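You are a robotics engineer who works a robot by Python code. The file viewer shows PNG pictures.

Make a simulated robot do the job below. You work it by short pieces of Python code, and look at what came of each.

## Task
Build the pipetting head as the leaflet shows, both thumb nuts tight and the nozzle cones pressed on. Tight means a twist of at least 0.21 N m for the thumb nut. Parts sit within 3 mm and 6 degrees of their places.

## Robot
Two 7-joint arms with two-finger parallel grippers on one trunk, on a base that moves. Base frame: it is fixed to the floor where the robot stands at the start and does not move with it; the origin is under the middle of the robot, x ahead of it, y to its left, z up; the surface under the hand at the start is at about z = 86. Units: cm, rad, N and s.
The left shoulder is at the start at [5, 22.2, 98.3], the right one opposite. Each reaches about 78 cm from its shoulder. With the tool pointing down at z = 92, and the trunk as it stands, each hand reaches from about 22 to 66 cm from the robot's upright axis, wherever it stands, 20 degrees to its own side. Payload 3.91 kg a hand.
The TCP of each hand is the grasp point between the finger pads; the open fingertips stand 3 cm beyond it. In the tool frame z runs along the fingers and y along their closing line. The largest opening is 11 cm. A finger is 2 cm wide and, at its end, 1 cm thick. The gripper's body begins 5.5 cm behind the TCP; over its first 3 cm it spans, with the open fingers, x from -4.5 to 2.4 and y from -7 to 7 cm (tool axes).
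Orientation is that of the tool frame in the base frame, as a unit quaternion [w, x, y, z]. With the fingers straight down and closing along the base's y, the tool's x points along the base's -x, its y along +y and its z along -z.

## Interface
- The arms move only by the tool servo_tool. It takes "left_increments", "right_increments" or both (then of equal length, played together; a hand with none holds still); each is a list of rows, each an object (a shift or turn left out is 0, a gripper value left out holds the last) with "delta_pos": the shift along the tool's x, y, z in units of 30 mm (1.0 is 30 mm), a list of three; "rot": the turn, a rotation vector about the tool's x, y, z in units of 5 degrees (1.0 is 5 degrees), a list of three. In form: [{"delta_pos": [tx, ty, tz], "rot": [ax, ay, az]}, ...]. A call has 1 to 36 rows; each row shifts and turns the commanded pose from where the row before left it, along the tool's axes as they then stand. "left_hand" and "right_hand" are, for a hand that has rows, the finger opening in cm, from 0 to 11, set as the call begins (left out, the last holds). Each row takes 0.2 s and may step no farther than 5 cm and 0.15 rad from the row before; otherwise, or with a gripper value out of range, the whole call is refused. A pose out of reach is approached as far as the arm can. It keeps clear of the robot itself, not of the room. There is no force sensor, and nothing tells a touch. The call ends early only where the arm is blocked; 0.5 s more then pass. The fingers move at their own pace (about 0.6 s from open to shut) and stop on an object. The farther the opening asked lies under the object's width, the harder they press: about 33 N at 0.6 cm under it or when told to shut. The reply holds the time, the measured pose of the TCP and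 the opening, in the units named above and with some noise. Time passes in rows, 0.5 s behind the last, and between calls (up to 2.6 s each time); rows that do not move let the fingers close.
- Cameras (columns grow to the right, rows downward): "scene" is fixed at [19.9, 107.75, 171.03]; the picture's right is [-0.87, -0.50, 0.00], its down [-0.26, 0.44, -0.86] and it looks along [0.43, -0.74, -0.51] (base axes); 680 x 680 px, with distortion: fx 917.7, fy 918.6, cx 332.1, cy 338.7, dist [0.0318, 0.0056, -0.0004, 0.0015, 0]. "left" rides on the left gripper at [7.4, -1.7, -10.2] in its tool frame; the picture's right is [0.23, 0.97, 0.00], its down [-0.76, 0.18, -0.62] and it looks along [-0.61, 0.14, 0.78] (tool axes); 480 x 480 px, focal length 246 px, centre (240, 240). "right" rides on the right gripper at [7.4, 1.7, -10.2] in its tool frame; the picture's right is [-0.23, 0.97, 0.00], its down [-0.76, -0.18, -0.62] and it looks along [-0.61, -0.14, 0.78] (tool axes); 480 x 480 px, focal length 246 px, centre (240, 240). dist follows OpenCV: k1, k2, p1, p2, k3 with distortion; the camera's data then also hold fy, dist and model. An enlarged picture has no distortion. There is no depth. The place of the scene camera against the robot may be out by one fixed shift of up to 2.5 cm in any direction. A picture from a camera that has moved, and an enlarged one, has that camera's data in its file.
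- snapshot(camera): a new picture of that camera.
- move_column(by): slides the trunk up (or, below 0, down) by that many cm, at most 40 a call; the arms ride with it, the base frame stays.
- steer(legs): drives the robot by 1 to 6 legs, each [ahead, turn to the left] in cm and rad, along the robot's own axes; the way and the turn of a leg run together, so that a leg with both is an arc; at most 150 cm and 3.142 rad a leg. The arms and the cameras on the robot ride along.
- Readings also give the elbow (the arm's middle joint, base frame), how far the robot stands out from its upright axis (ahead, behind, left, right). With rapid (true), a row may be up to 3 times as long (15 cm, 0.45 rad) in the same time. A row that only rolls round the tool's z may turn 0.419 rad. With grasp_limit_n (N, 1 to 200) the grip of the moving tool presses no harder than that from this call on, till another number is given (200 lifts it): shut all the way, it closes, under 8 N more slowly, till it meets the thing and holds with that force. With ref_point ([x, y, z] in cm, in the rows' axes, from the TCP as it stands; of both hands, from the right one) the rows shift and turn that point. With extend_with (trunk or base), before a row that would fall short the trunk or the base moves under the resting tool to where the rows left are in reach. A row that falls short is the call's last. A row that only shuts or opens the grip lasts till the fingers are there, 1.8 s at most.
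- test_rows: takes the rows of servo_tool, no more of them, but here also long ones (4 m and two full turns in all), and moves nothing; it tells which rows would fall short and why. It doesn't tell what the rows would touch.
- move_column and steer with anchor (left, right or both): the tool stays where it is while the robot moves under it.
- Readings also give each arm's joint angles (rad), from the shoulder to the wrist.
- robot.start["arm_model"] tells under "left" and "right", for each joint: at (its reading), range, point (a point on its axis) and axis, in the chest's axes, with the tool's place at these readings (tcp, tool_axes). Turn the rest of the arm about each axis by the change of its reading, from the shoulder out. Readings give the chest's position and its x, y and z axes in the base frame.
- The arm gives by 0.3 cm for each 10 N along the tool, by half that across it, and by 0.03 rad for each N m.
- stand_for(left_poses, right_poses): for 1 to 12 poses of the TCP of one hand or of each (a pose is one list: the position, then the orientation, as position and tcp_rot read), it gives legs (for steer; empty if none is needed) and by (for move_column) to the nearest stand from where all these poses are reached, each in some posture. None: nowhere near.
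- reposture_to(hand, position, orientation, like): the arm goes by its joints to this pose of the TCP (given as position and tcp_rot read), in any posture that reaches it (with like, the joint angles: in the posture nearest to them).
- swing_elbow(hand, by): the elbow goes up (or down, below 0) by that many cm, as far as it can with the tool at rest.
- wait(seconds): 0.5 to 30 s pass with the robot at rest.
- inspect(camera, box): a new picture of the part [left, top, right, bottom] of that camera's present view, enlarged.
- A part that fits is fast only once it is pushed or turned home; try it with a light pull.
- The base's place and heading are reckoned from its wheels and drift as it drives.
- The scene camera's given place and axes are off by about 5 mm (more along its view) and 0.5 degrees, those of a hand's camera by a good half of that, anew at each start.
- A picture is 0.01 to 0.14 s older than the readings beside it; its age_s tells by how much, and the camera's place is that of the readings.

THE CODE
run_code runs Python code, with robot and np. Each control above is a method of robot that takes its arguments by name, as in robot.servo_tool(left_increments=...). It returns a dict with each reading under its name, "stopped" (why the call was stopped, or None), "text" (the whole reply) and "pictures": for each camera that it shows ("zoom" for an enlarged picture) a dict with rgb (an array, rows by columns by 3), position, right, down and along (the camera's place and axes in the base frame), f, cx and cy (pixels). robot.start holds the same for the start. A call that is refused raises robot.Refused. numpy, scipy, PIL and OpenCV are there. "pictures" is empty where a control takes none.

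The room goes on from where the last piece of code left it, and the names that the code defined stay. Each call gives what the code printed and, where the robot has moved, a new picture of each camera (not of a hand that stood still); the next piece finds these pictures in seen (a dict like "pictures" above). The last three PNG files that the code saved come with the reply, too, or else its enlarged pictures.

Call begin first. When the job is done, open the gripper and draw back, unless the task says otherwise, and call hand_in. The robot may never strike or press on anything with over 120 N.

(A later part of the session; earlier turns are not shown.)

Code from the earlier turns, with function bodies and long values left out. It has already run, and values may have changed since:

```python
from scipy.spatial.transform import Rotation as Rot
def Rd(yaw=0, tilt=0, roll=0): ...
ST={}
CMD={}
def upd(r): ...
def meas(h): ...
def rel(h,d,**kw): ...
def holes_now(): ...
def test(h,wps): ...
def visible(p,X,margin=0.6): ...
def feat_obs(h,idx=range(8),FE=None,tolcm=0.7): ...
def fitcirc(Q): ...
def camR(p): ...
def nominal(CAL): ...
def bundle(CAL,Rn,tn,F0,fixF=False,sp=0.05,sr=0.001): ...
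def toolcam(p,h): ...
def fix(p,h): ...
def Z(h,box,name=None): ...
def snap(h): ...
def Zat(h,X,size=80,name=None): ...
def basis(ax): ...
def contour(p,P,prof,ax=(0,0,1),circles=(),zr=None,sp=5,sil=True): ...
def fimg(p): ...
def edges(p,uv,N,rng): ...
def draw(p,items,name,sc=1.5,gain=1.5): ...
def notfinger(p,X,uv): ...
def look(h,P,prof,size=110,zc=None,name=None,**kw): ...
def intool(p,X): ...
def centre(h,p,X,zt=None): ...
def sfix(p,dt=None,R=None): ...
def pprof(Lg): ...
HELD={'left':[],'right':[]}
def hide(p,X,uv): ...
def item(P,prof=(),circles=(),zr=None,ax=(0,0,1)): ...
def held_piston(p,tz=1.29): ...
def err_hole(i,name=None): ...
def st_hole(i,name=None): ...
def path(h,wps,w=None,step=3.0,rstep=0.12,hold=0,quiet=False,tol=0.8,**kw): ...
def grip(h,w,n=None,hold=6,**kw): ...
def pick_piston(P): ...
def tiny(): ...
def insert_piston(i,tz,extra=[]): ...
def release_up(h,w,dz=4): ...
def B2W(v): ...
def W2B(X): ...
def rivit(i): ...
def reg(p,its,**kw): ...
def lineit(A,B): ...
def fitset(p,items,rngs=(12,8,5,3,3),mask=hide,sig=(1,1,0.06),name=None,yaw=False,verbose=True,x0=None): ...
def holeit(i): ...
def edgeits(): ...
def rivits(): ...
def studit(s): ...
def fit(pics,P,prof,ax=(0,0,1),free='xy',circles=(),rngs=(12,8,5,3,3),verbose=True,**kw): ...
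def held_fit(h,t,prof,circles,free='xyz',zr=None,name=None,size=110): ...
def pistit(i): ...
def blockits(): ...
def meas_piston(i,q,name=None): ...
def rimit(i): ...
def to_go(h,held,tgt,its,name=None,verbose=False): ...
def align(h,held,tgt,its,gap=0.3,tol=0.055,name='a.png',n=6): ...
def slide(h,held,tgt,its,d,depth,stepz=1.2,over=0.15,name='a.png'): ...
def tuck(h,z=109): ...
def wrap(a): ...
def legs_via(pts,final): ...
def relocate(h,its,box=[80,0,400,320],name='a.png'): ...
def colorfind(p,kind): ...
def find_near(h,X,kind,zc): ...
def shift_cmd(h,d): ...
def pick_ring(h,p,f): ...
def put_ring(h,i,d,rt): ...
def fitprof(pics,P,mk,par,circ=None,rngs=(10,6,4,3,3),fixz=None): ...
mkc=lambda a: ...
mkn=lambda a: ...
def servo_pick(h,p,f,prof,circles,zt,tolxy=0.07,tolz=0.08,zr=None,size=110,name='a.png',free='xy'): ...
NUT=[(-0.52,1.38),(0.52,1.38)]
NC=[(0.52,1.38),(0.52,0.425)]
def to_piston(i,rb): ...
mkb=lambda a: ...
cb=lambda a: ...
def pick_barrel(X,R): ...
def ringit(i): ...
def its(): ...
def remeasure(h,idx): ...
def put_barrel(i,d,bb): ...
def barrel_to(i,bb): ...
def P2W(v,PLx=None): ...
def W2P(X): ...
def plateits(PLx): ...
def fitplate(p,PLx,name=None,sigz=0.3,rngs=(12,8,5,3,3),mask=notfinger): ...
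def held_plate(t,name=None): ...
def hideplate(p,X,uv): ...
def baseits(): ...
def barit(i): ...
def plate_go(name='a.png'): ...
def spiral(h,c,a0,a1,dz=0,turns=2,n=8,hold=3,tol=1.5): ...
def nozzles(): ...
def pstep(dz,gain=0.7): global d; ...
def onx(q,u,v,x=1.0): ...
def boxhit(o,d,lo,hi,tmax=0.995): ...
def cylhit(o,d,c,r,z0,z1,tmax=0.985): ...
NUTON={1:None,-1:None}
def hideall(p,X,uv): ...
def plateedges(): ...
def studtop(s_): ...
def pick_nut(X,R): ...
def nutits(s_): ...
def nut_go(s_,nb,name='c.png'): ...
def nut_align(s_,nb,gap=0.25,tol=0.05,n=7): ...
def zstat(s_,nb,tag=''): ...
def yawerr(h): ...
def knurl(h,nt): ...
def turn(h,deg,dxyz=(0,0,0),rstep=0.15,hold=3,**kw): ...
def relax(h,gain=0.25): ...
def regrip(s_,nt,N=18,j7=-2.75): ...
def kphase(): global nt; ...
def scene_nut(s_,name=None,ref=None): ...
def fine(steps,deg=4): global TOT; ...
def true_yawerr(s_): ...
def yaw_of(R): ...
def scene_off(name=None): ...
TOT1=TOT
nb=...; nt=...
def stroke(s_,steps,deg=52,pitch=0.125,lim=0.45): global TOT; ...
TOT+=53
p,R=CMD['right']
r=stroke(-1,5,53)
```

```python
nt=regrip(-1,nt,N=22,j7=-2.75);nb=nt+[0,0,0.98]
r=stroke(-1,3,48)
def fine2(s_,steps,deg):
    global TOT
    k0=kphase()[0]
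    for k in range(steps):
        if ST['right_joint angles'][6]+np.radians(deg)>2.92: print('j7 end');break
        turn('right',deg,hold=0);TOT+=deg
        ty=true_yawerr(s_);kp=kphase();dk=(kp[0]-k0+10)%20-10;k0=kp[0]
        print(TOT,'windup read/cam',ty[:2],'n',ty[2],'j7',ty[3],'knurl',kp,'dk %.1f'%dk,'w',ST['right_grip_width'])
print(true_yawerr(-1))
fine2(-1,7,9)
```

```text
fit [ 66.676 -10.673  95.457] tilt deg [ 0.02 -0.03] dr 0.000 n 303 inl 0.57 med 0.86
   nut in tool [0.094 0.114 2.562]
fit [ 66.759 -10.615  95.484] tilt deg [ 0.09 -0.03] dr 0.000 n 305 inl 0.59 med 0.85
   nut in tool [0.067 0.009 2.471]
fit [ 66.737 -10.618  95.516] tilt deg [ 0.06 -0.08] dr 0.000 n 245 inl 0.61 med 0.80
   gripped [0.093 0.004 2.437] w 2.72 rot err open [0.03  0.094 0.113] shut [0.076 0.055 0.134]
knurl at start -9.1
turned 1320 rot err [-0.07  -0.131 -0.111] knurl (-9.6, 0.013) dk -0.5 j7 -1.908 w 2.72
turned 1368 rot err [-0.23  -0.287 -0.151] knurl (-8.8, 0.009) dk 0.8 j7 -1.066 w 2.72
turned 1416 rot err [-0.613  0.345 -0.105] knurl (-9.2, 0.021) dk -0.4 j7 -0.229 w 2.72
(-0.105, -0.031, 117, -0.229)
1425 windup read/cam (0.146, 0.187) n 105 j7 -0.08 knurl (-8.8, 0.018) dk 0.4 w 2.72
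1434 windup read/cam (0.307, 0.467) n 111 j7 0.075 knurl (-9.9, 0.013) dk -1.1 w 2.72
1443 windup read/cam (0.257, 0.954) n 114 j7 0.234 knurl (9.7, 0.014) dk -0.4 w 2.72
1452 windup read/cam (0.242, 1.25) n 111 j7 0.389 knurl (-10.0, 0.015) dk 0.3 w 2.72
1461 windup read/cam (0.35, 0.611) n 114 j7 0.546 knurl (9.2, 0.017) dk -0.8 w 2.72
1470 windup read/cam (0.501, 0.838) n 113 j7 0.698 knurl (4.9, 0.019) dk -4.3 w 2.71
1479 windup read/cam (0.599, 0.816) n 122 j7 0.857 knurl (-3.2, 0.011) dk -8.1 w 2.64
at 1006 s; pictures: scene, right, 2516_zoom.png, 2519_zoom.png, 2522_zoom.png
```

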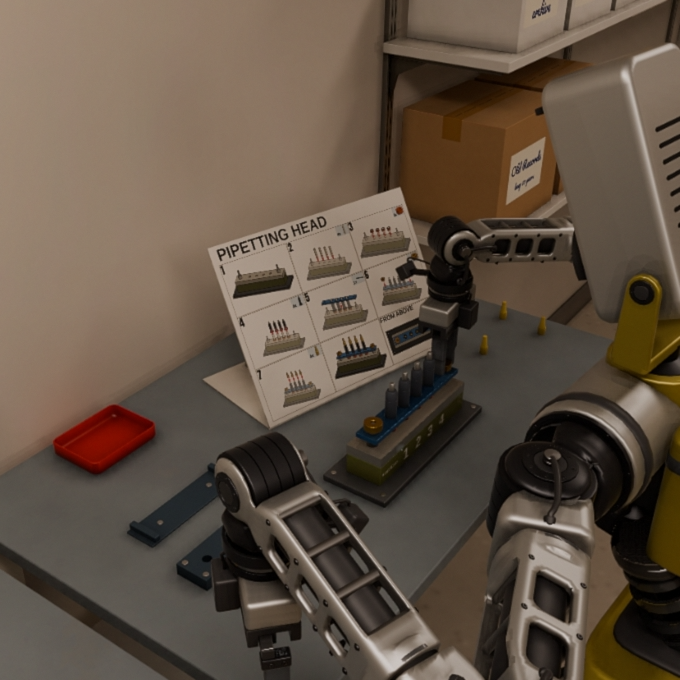

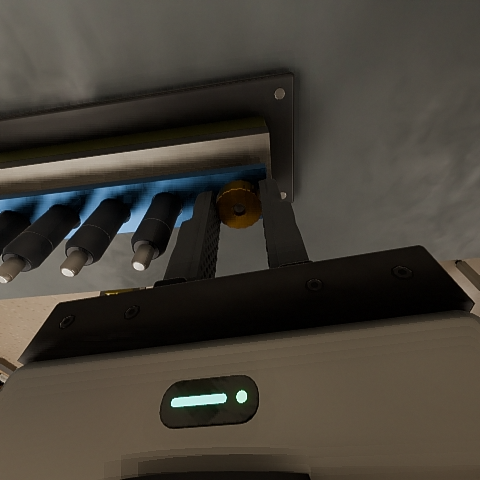

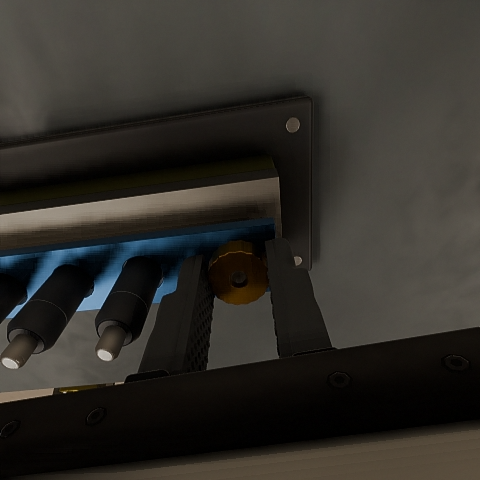

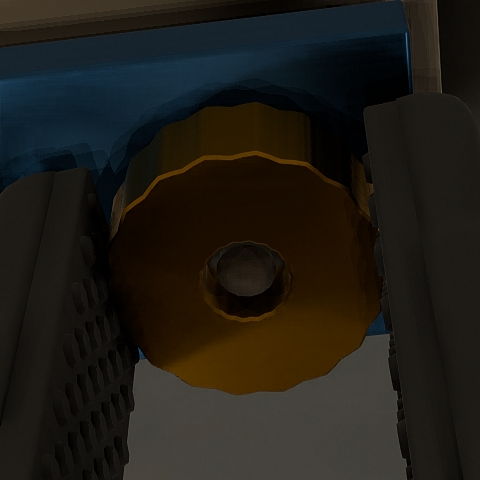

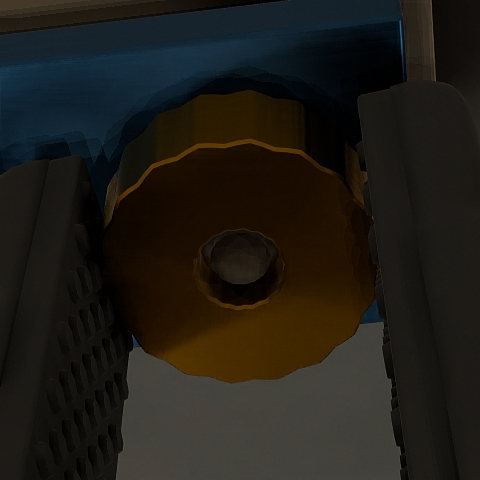

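```python
fine2(-1,5,9)
grip('right',3.6,200,hold=3,quiet=True)
print('open',true_yawerr(-1),kphase())
```

```text
1488 windup read/cam (0.255, 0.652) n 138 j7 1.016 knurl (-3.3, 0.013) dk -0.1 w 2.64
1497 windup read/cam (0.196, 1.094) n 148 j7 1.175 knurl (-3.9, 0.018) dk -0.6 w 2.64
1506 windup read/cam (0.35, 0.957) n 175 j7 1.326 knurl (-4.5, 0.02) dk -0.6 w 2.64
1515 windup read/cam (0.381, 1.228) n 207 j7 1.487 knurl (-5.4, 0.016) dk -0.9 w 2.65
1524 windup read/cam (0.721, 1.943) n 176 j7 1.639 knurl (-5.6, 0.018) dk -0.2 w 2.64
open (0.143, 0.249, 175, 1.648) (-6.5, 0.016)
at 1012 s; pictures: scene, right, 2571_zoom.png, 2574_zoom.png, 2577_zoom.png
```

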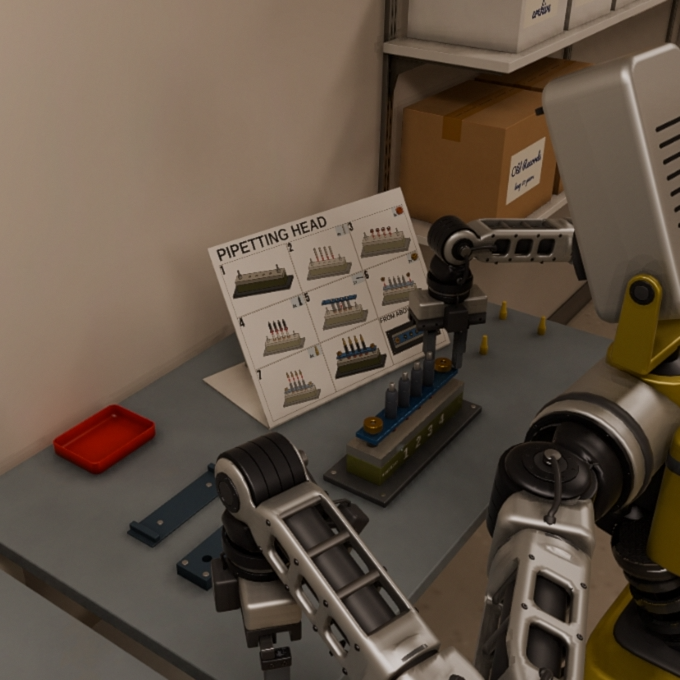

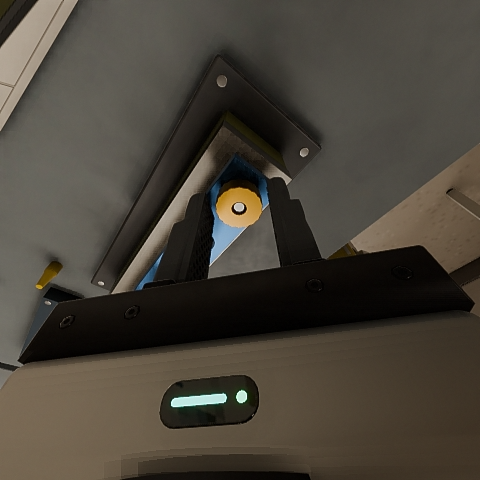

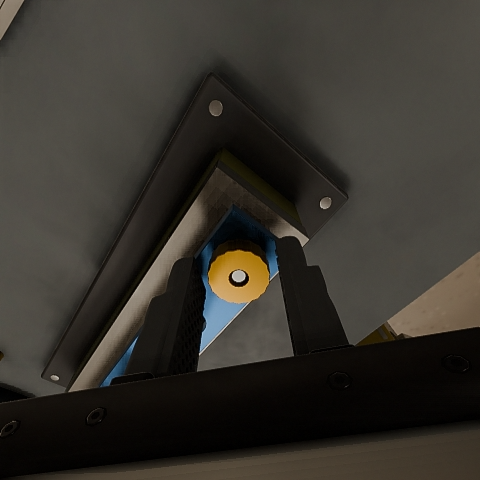

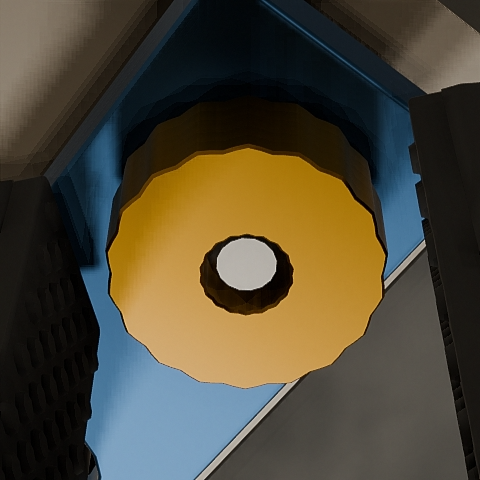

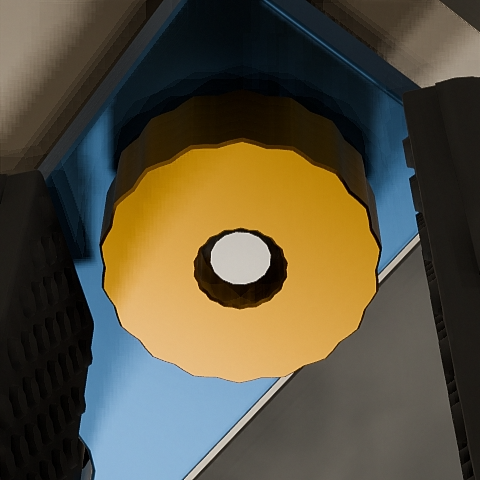

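```python
nt=regrip(-1,nt,N=28,j7=0.75);nb=nt+[0,0,0.98]
print(true_yawerr(-1))
fine2(-1,4,8)
turn('right',0.01,hold=3);print('held 1 s',true_yawerr(-1),kphase())
grip('right',3.6,200,hold=3,quiet=True)
print('open',true_yawerr(-1),kphase())
```

```text
fit [ 66.722 -10.634  95.347] tilt deg [0.27 0.06] dr 0.000 n 301 inl 0.57 med 0.86
   nut in tool [-0.015  0.054  2.595]
fit [ 66.75  -10.65   95.433] tilt deg [0.18 0.04] dr 0.000 n 304 inl 0.65 med 0.77
   nut in tool [ 0.048 -0.079  2.473]
fit [ 66.623 -10.622  95.405] tilt deg [0.21 0.05] dr 0.000 n 302 inl 0.60 med 0.80
   nut in tool [-0.108  0.103  2.488]
fit [ 66.712 -10.604  95.418] tilt deg [0.18 0.01] dr 0.000 n 304 inl 0.65 med 0.79
   nut in tool [-0.054 -0.048  2.368]
fit [ 66.661 -10.618  95.405] tilt deg [ 0.19 -0.01] dr 0.000 n 237 inl 0.61 med 0.82
   gripped [-0.107  0.003  2.382] w 2.69 rot err open [-0.008  0.18   0.097] shut [0.012 0.189 0.13 ]
(0.13, 0.405, 114, 0.749)
1532 windup read/cam (0.218, 0.392) n 123 j7 0.887 knurl (3.4, 0.015) dk -1.6 w 2.68
1540 windup read/cam (0.138, 0.51) n 136 j7 1.028 knurl (-5.0, 0.018) dk -8.4 w 2.68
1548 windup read/cam (0.247, 0.634) n 147 j7 1.171 knurl (7.4, 0.02) dk -7.6 w 2.65
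1556 windup read/cam (0.516, 0.636) n 168 j7 1.306 knurl (4.9, 0.016) dk -2.5 w 2.65
held 1 s (0.425, 0.507, 170, 1.309) (4.8, 0.017)
open (0.319, 0.501, 167, 1.307) (4.9, 0.014)
at 1026 s; pictures: scene, right, 2654_zoom.png, 2657_zoom.png, 2660_zoom.png
```

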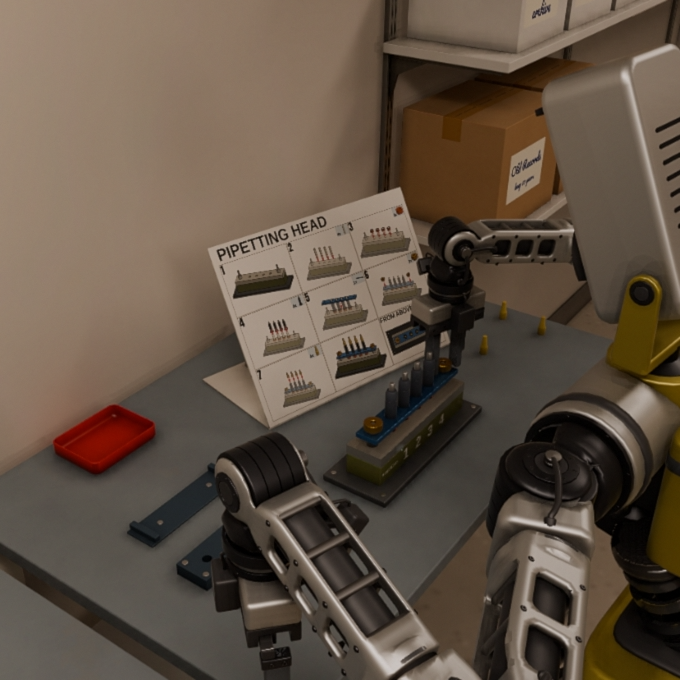

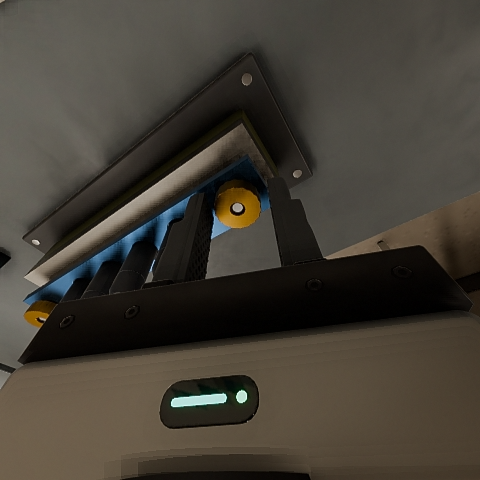

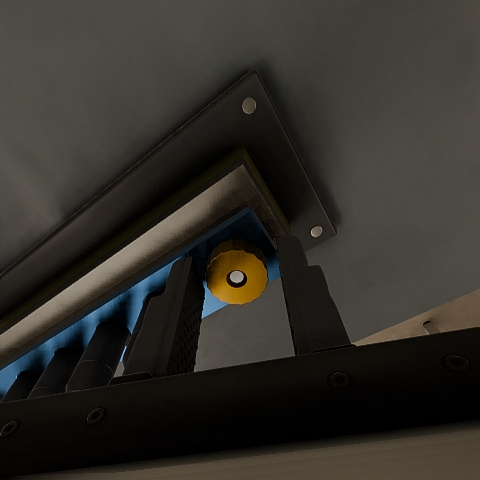

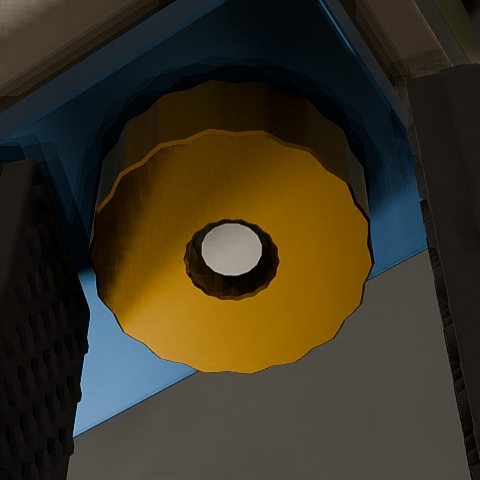

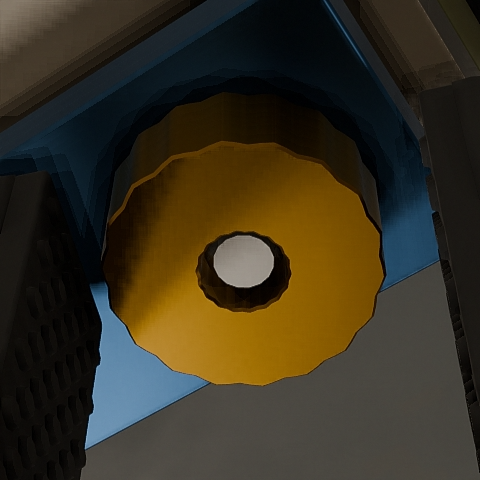

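```python
def camerr(p):
    x=fitset(p,edgeits()+rivits()+plateedges(),mask=hideall,yaw=True,verbose=False,rngs=(8,5,3,3))
    e=np.degrees(Rot.from_matrix(p['Rt']@CMD['right'][1].T).as_rotvec())
    return e[2],e[2]-np.degrees(x[3])
def step_meas(deg):
    r=turn('right',deg,hold=0);t0=r.get('time') or r.get('t')
    e0=np.degrees(Rot.from_matrix(meas('right')[1]@CMD['right'][1].T).as_rotvec())[2];j0=ST['right_joint angles'][6]
    p=Z('right',[60,0,420,360]);t1=ST.get('time')
    return e0,j0,p,r
e0,j0,p,r=step_meas(8)
print(r.keys());print({k:v for k,v in p.items() if k!='rgb'});print(r['text'])
```

```text
dict_keys(['stopped', 'text', 't', 'left_position', 'left_tcp_rot', 'left_grip_width', 'left_joint angles', 'left_elbow', 'right_position', 'right_tcp_rot', 'right_grip_width', 'right_joint angles', 'right_elbow', "right joints allow a turn about the tool's z of", 'trunk travel left (down, up)', 'robot x, y, heading', 'stands out', 'chest position', 'chest axes', 'pictures'])
{'position': array([ 71.644, -16.372, 108.243]), 'right': array([-0.756, -0.654,  0.003]), 'down': array([-0.51 ,  0.592,  0.624]), 'along': array([-0.41 ,  0.471, -0.781]), 'f': 327.6, 'cx': 240.0, 'cy': 320.0, 'age_s': 0.119, 'Rt': array([[ 0.807, -0.591, -0.002],
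       [-0.591, -0.807, -0.001],
       [-0.001,  0.002, -1.   ]]), 'pt': array([ 66.7  , -10.588,  97.762]), 'h': 'right'}
t: 1026.5
left_position: [57.6, 58.01, 105.7]
left_tcp_rot: [0.001, -0.344, 0.939, -0.001]
left_grip_width: 10.97
left_joint angles: [1.665, 2.068, -1.255, 2.253, -1.346, 1.904, -2.016]
left_elbow: [32.32, 67.15, 114.64]
right_position: [66.61, -10.56, 97.79]
right_tcp_rot: [0.001, 0.95, -0.311, 0.001]
right_grip_width: 3.64
right_joint angles: [1.47, 0.848, -1.391, 1.887, -1.602, 1.689, 1.452]
right_elbow: [45.6, -30.19, 113.39]
right joints allow a turn about the tool's z of: [1.571, -4.363]
trunk travel left (down, up): [-39.2, 9.0]
robot x, y, heading: [29.51, 17.6, -0.206]
stands out: [51.1, 29.3, 55.2, 49.8]
chest position: [29.09, 17.64, 115.3]
chest axes: [[0.978, -0.2088, 0.0], [0.2088, 0.978, 0.0], [0.0, 0.0, 1.0]]
at 1026 s; pictures: scene, right, 2663_zoom.png
```

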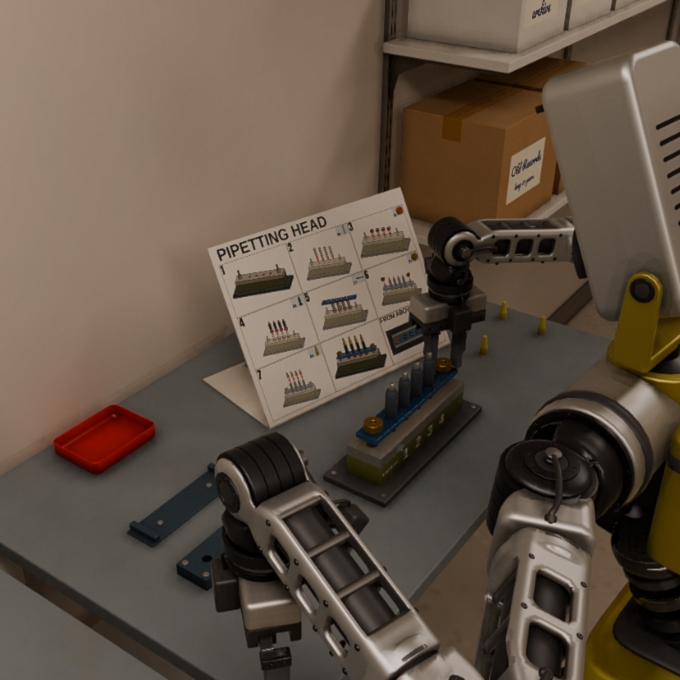

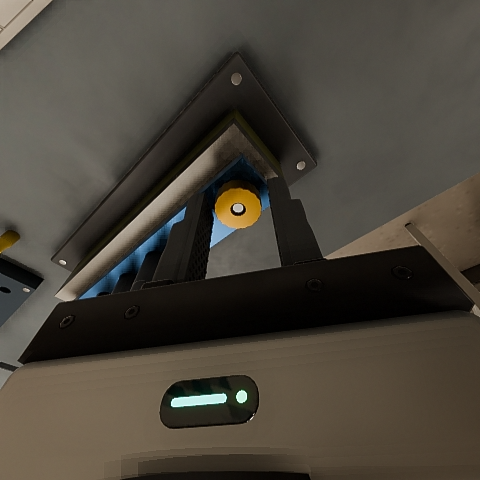

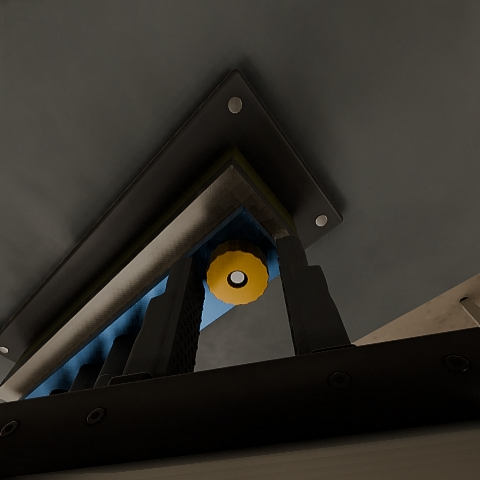

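```python
def wstep(deg,settle='wait'):
    turn('right',deg,hold=0)
    e0=np.degrees(Rot.from_matrix(meas('right')[1]@CMD['right'][1].T).as_rotvec())[2];j0=ST['right_joint angles'][6]
    p=Z('right',[60,0,420,360]);a=camerr(p)
    if settle=='wait': upd(robot.wait(seconds=1.0))
    else: grip('right',3.6,200,hold=3,quiet=True)
    e1=np.degrees(Rot.from_matrix(meas('right')[1]@CMD['right'][1].T).as_rotvec())[2];j1=ST['right_joint angles'][6]
    q=Z('right',[60,0,420,360]);b=camerr(q)
    print('deg',deg,'age %.2f'%p['age_s'],'spring read %.2f j7 %.2f cam %.2f'%(e0-e1,np.degrees(j1-j0),a[1]-b[1]),'abs cam %.2f %.2f'%(a[1],b[1]),'w',ST['right_grip_width'])
    return a[1]-b[1]
turn('right',-50)
for d in (8,8,8,3,3,3,3): wstep(d)
```

```text
deg 8 age 0.12 spring read -0.11 j7 0.00 cam 0.96 abs cam 1.28 0.32 w 3.64
deg 8 age 0.11 spring read -0.11 j7 -0.23 cam -0.11 abs cam 0.16 0.27 w 3.64
deg 8 age 0.11 spring read -0.11 j7 0.00 cam 0.29 abs cam 0.58 0.28 w 3.64
deg 3 age 0.13 spring read -0.23 j7 0.00 cam 0.18 abs cam 0.40 0.21 w 3.64
deg 3 age 0.11 spring read 0.00 j7 0.00 cam 0.38 abs cam 0.67 0.29 w 3.64
deg 3 age 0.10 spring read 0.00 j7 0.00 cam 0.03 abs cam 0.36 0.34 w 3.64
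deg 3 age 0.14 spring read 0.00 j7 0.00 cam 0.55 abs cam 0.93 0.38 w 3.64
at 1039 s; pictures: scene, right, 2689_zoom.png, 2691_zoom.png, 2693_zoom.png
```

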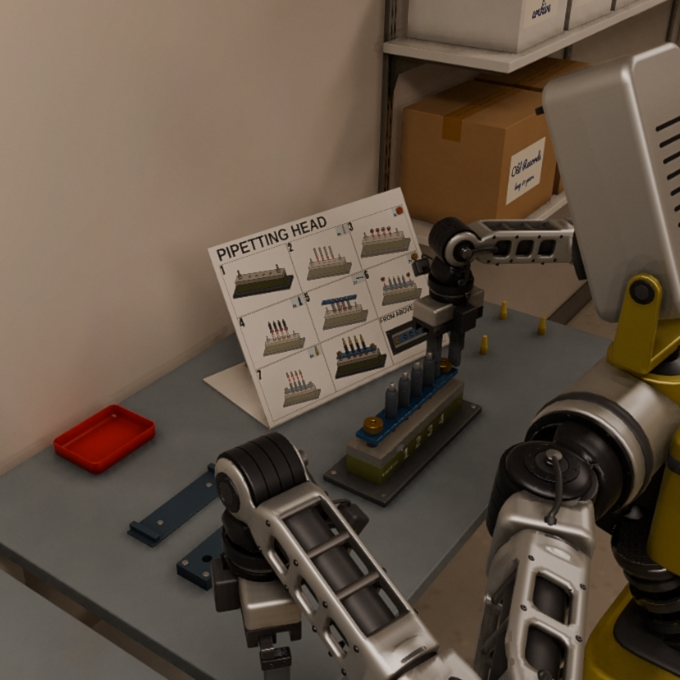

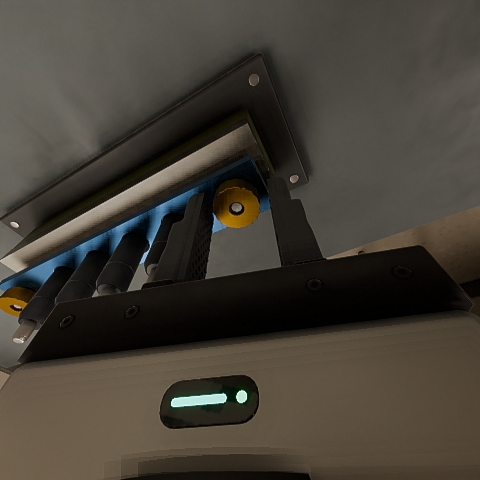

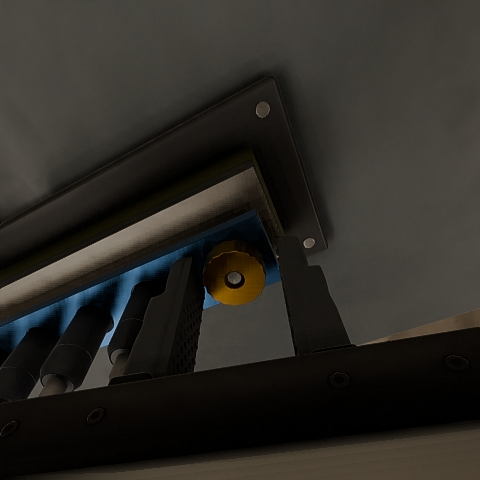

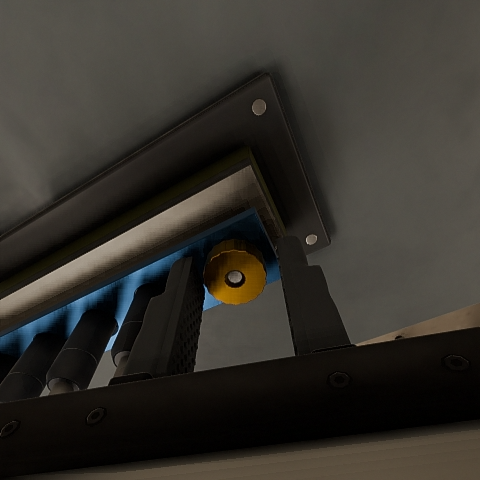

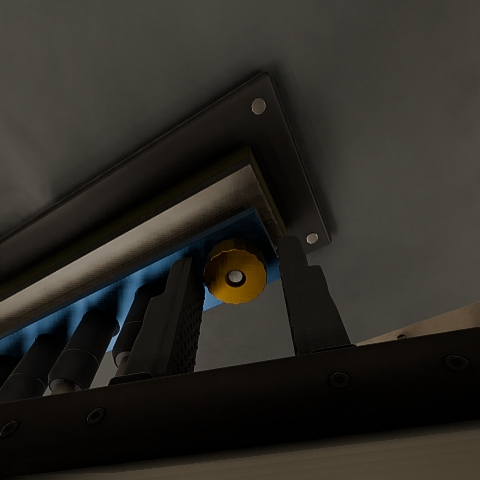

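```python
print(kphase())
turn('right',-12)
nt=regrip(-1,nt,N=30,j7=ST['right_joint angles'][6]-0.02);nb=nt+[0,0,0.98]
k0=kphase()[0];print(k0)
def wstep2(deg):
    global k0,TOT
    turn('right',deg,hold=0);TOT+=deg
    f=lambda: np.degrees(Rot.from_matrix(meas('right')[1]@CMD['right'][1].T).as_rotvec())[2]
    e0=f();j0=ST['right_joint angles'][6];w0=ST['right_grip_width']
    upd(robot.wait(seconds=0.5));e1=f();j1=ST['right_joint angles'][6]
    b=camerr(Z('right',[60,0,420,360]))
    upd(robot.wait(seconds=1.5));e2=f();j2=ST['right_joint angles'][6]
    c=camerr(Z('right',[60,0,420,360]));kp=kphase();dk=(kp[0]-k0+10)%20-10;k0=kp[0]
    print(TOT,'read %.2f %.2f %.2f'%(e0,e1,e2),'dj7 %.2f %.2f'%(np.degrees(j1-j0),np.degrees(j2-j0)),'cam %.2f %.2f'%(b[1],c[1]),'knurl',kp[0],'dk %.1f'%dk,'w',w0,'j7',j2)
for d in (3,3,3,3,3): wstep2(d)
```

```text
(-9.3, 0.018)
fit [ 66.7   -10.568  95.448] tilt deg [0.06 0.04] dr 0.000 n 303 inl 0.62 med 0.84
   nut in tool [-0.04  -0.032  2.414]
fit [ 66.687 -10.564  95.441] tilt deg [ 0.05 -0.02] dr 0.000 n 237 inl 0.61 med 0.83
   gripped [-0.047  0.007  2.423] w 2.7 rot err open [-0.039  0.059  0.206] shut [0.024 0.052 0.218]
4.1
1559 read 0.68 0.45 0.33 dj7 0.29 0.40 cam 0.61 0.47 knurl 3.9 dk -0.2 w 2.7 j7 1.025
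1562 read 0.90 0.56 0.45 dj7 0.40 0.40 cam 0.76 0.63 knurl 3.9 dk 0.0 w 2.7 j7 1.073
1565 read 0.91 0.44 0.32 dj7 0.46 0.57 cam 0.65 0.47 knurl 3.5 dk -0.4 w 2.7 j7 1.129
1568 read 1.01 0.53 0.42 dj7 0.29 0.40 cam 0.82 0.66 knurl 3.5 dk 0.0 w 2.7 j7 1.178
1571 read 0.50 0.37 0.25 dj7 0.29 0.40 cam 0.51 0.36 knurl 0.7 dk -2.8 w 2.67 j7 1.239
at 1056 s; pictures: scene, right, 2768_zoom.png, 2771_zoom.png, 2774_zoom.png
```

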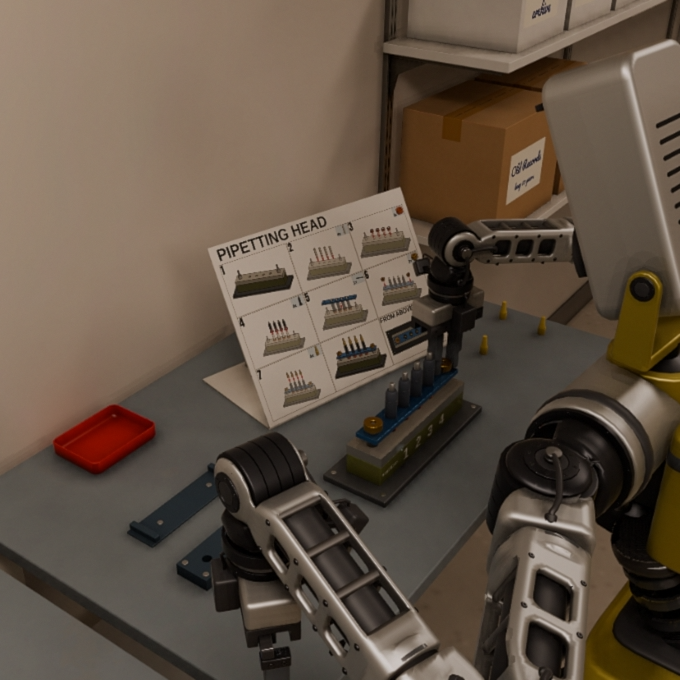

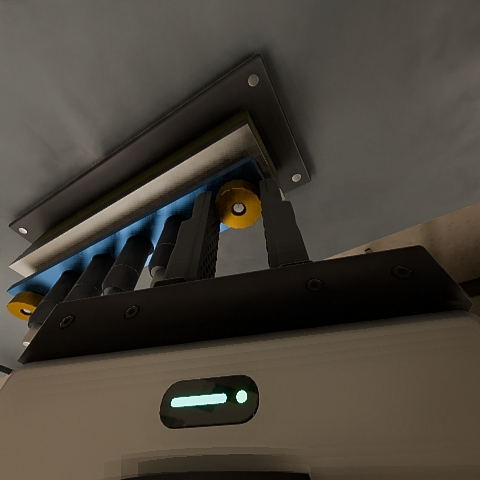

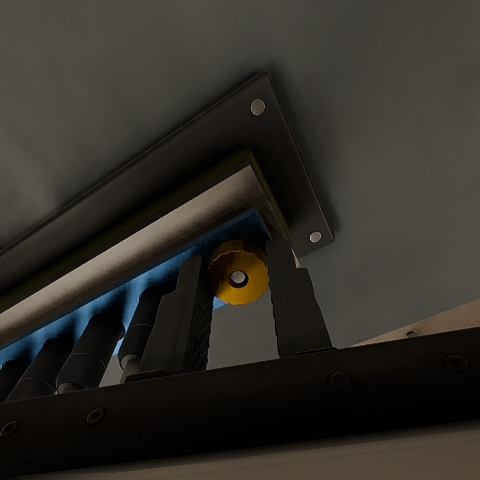

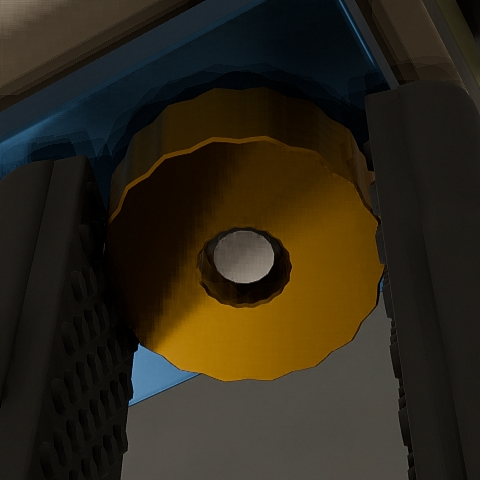

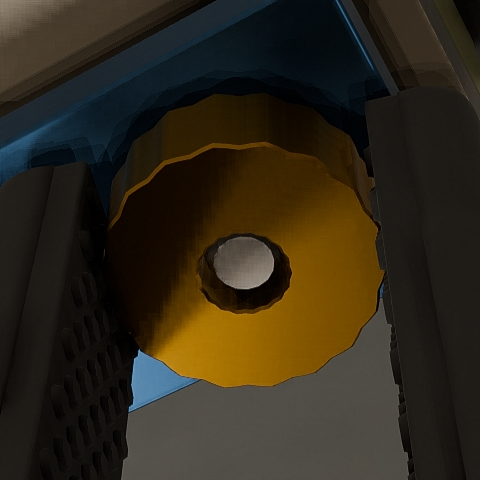

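```python
grip('right',3.6,200,hold=3,quiet=True)
K2=(kphase(),yaw_of(CMD['right'][1]));print(K2,camerr(Z('right',[60,0,420,360])))
HB=HELD['right'];HELD['right']=[]
rel('right',[0,0,9],step=2,quiet=True);NUTON[-1]=2.3
S1=B2W([0,10.2,2.3+0.98])
print(yaw_of(CMD['right'][1]),ST['right_joint angles'])
test('right',[([69.36,9.62,107],Rd(-166.917)),([69.36,9.62,97.7],Rd(-166.917))])
```

```text
((1.0, 0.018), np.float64(155.84566196396057)) (np.float64(0.12951910193563176), np.float64(0.31553236037682897))
155.84566196396057 [1.749, 0.82, -1.415, 1.815, -1.382, 1.813, 1.234]
every row is in reach
at 1059 s; pictures: scene, right, 2779_zoom.png, 2782_zoom.png, 2783_zoom.png
```

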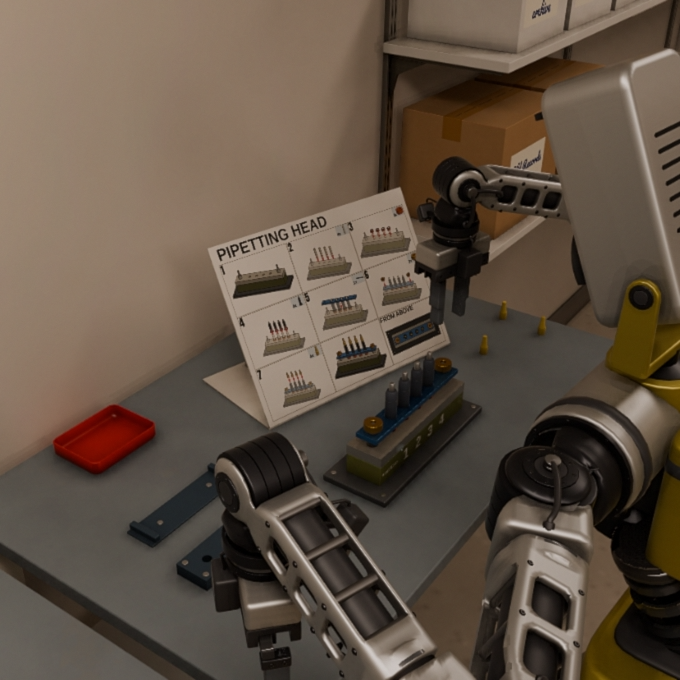

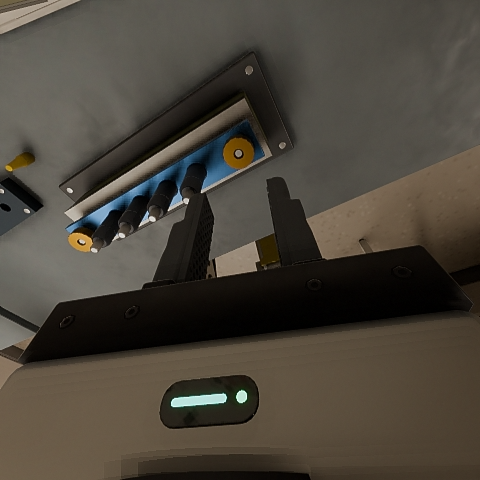

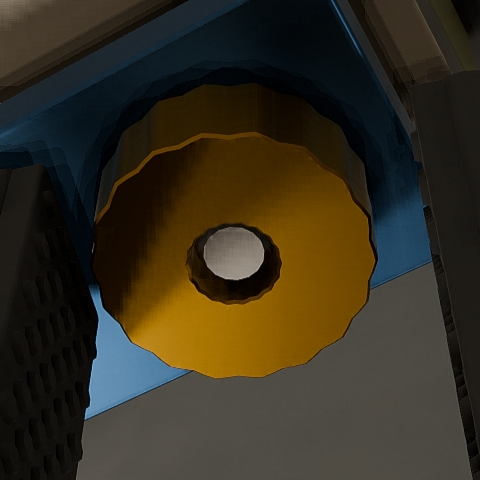

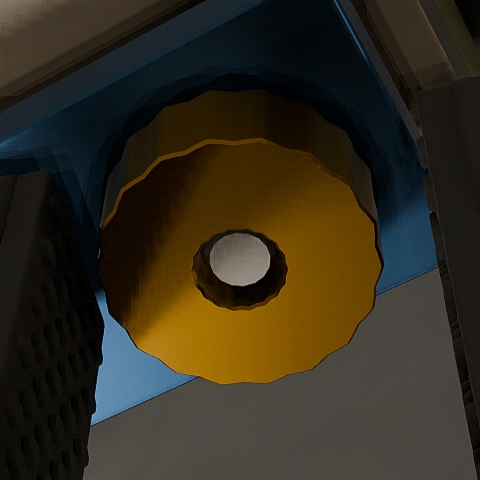

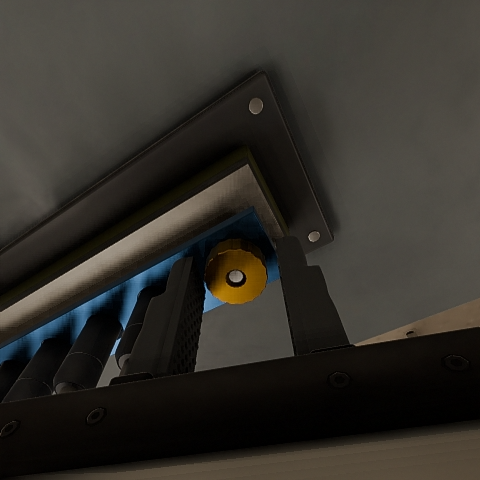

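```python
Rn=Rd(-166.917)
path('right',[([69.36,9.62,107],Rn),([69.36,9.62,100.2],Rn,2)],hold=3)
p,f=look('right',S1,NUT,circles=NC,name='a.png',free='xyz',rngs=(20,16,12,8,5,3,3));print(intool(p,f[0]))
p,f,t=servo_pick('right',p,f,NUT,NC,2.48,tolz=0.12,tolxy=0.07,free='xyz')
nt=t;HELD['right']=HB
print(kphase(),camerr(Z('right',[60,0,420,360])),ST['right_joint angles'])
```

```text
right t 1061.9 p [ 69.3    9.7  100.37] err [-0.06  0.08  0.17] roterr(deg) [0.   0.   0.24] w 3.57 q [ 1.69  0.24 -1.52  1.64 -1.45  1.64  0.96]
fit [69.311  9.565 95.318] tilt deg [0. 0.] dr 0.000 n 267 inl 0.66 med 0.72
[-0.012  0.062  5.068]
in tool [0.118 0.007 2.91 ]
in tool [-0.054 -0.019  2.497]
(-7.4, 0.017) (np.float64(0.27296416165515947), np.float64(0.3759833074153571)) [1.646, 0.244, -1.555, 1.649, -1.496, 1.6, 0.963]
at 1064 s; pictures: scene, right, a.png
```

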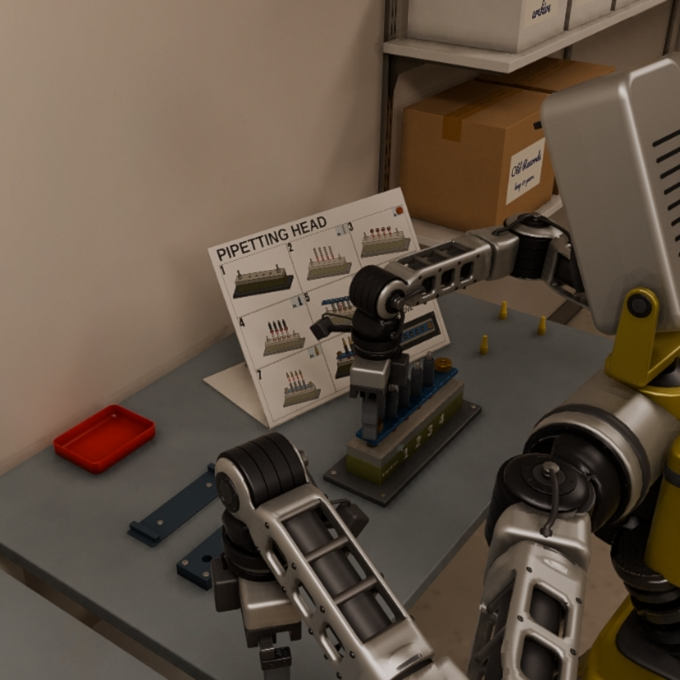

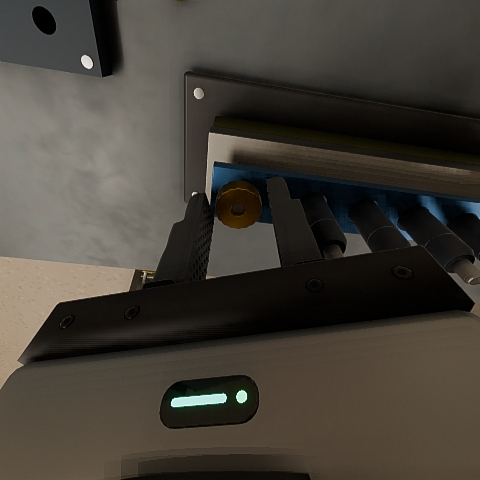

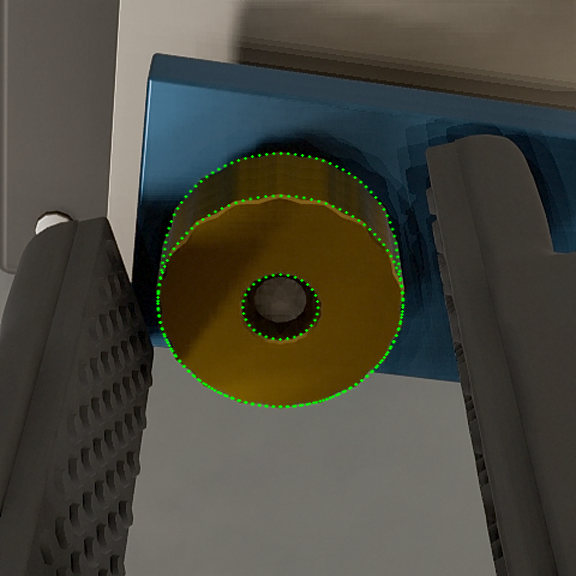

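```python
grip('right',0,30,quiet=True);print(ST['right_grip_width'],yawerr('right'))
k0=kphase()[0];print(k0);TOT2=TOT;TOT=TOT1
for d in (3,3,3,3): wstep2(d)
grip('right',3.6,200,hold=3,quiet=True)
K1=(kphase(),yaw_of(CMD['right'][1]));print(K1,camerr(Z('right',[60,0,420,360])))
```

```text
2.67 [ 0.022 -0.081  0.303]
-7.0
1590 read 1.05 0.70 0.47 dj7 0.52 0.80 cam 0.87 0.54 knurl -6.9 dk 0.1 w 2.68 j7 1.012
1593 read 0.37 0.37 0.26 dj7 0.11 0.17 cam 0.53 0.51 knurl -7.1 dk -0.2 w 2.68 j7 1.066
1596 read 1.19 0.73 0.50 dj7 0.52 0.69 cam 1.02 0.75 knurl -7.5 dk -0.4 w 2.68 j7 1.11
1599 read 1.09 0.64 0.52 dj7 0.52 0.63 cam 0.81 0.61 knurl -7.9 dk -0.4 w 2.68 j7 1.168
((-8.9, 0.012), np.float64(-178.91699999999997)) (np.float64(-0.07095108805411825), np.float64(0.14335789615590838))
at 1079 s; pictures: scene, right, 2859_zoom.png, 2862_zoom.png, 2863_zoom.png
```

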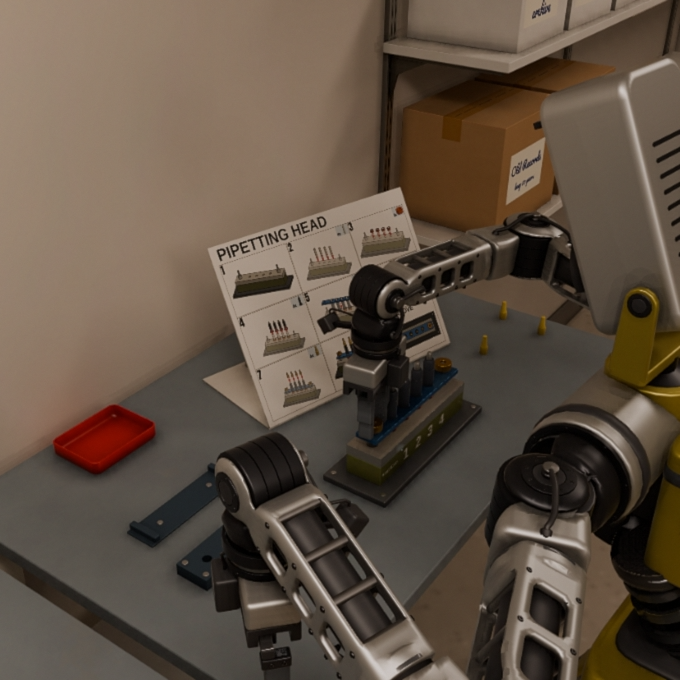

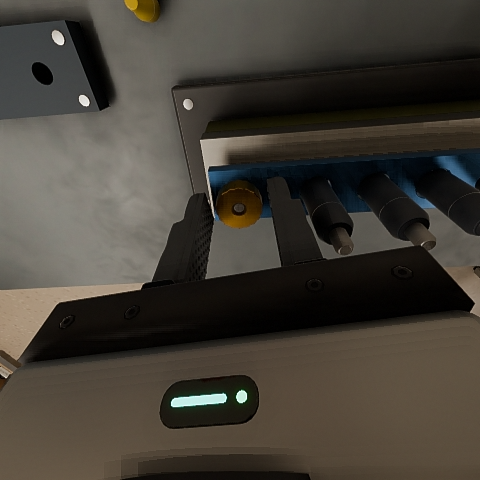

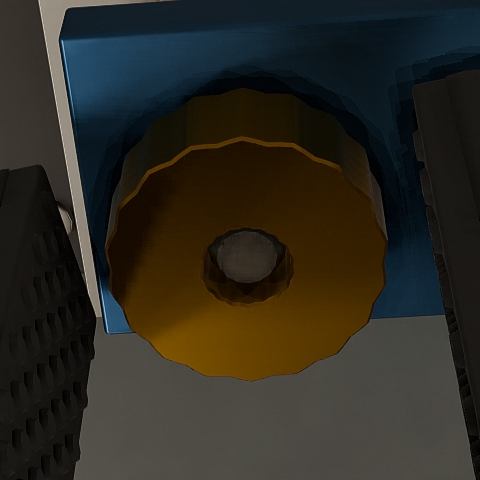

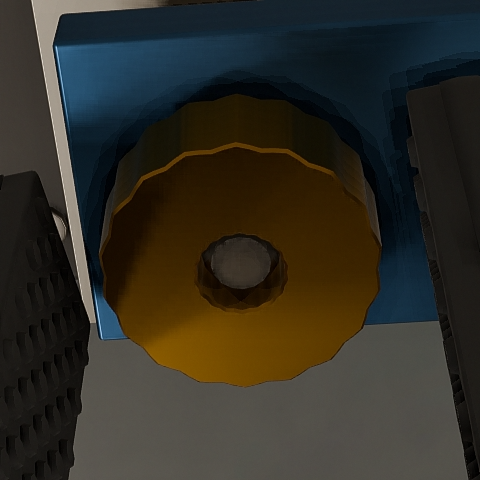

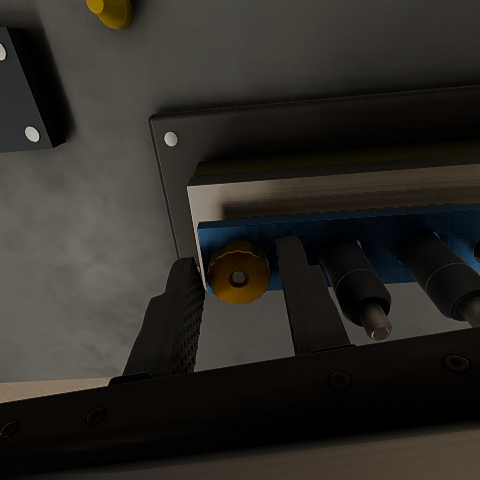

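```python
HELD['right']=[];TOT1=TOT;TOT=TOT2
rel('right',[0,0,9.4],step=2,quiet=True)
S2n=B2W([0,-10.2,2.3+0.98]);Rn=Rd(K2[1]+4)
path('right',[([66.72,-10.6,107],Rn),([66.72,-10.6,100.2],Rn,2)],hold=3)
p,f=look('right',S2n,NUT,circles=NC,name='a.png',free='xyz',rngs=(20,16,12,8,5,3,3));print(intool(p,f[0]))
p,f,t=servo_pick('right',p,f,NUT,NC,2.48,tolz=0.12,tolxy=0.07,free='xyz')
nt=t;HELD['right']=HB
print(kphase(),camerr(Z('right',[60,0,420,360])),ST['right_joint angles'])
grip('right',0,30,quiet=True);print(ST['right_grip_width'],yawerr('right'))
k0=kphase()[0];print(k0)
for d in (3,3,3,3,3): wstep2(d)
```

```text
right t 1082.8 p [ 66.67 -10.49 100.22] err [-0.05  0.11  0.02] roterr(deg) [ 0.09 -0.13  0.01] w 3.63 q [ 1.69  0.84 -1.53  1.87 -1.46  1.67  1.17]
fit [ 66.681 -10.71   95.392] tilt deg [0. 0.] dr 0.000 n 272 inl 0.65 med 0.76
[0.015 0.172 4.835]
in tool [-0.055 -0.218  2.989]
in tool [0.01  0.007 2.63 ]
in tool [-0.068  0.075  2.494]
in tool [ 0.04  -0.017  2.488]
(4.8, 0.018) (np.float64(0.06690635096746826), np.float64(0.16275705806838103)) [1.642, 0.857, -1.553, 1.885, -1.504, 1.623, 1.171]
2.66 [0.135 0.014 0.075]
4.8
1574 read 0.67 0.31 0.20 dj7 0.40 0.52 cam 0.49 0.32 knurl 4.5 dk -0.3 w 2.66 j7 1.22
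1577 read 0.39 0.28 0.28 dj7 0.11 0.11 cam 0.50 0.48 knurl 3.7 dk -0.8 w 2.67 j7 1.271
1580 read 1.03 0.44 0.44 dj7 0.40 0.46 cam 0.80 0.59 knurl 1.6 dk -2.1 w 2.68 j7 1.319
1583 read 0.94 0.58 0.58 dj7 0.23 0.29 cam 0.85 0.75 knurl -0.9 dk -2.5 w 2.69 j7 1.368
1586 read 0.71 0.35 0.35 dj7 0.17 0.29 cam 0.52 0.48 knurl -3.0 dk -2.1 w 2.71 j7 1.424
at 1102 s; pictures: scene, right, a.png
```

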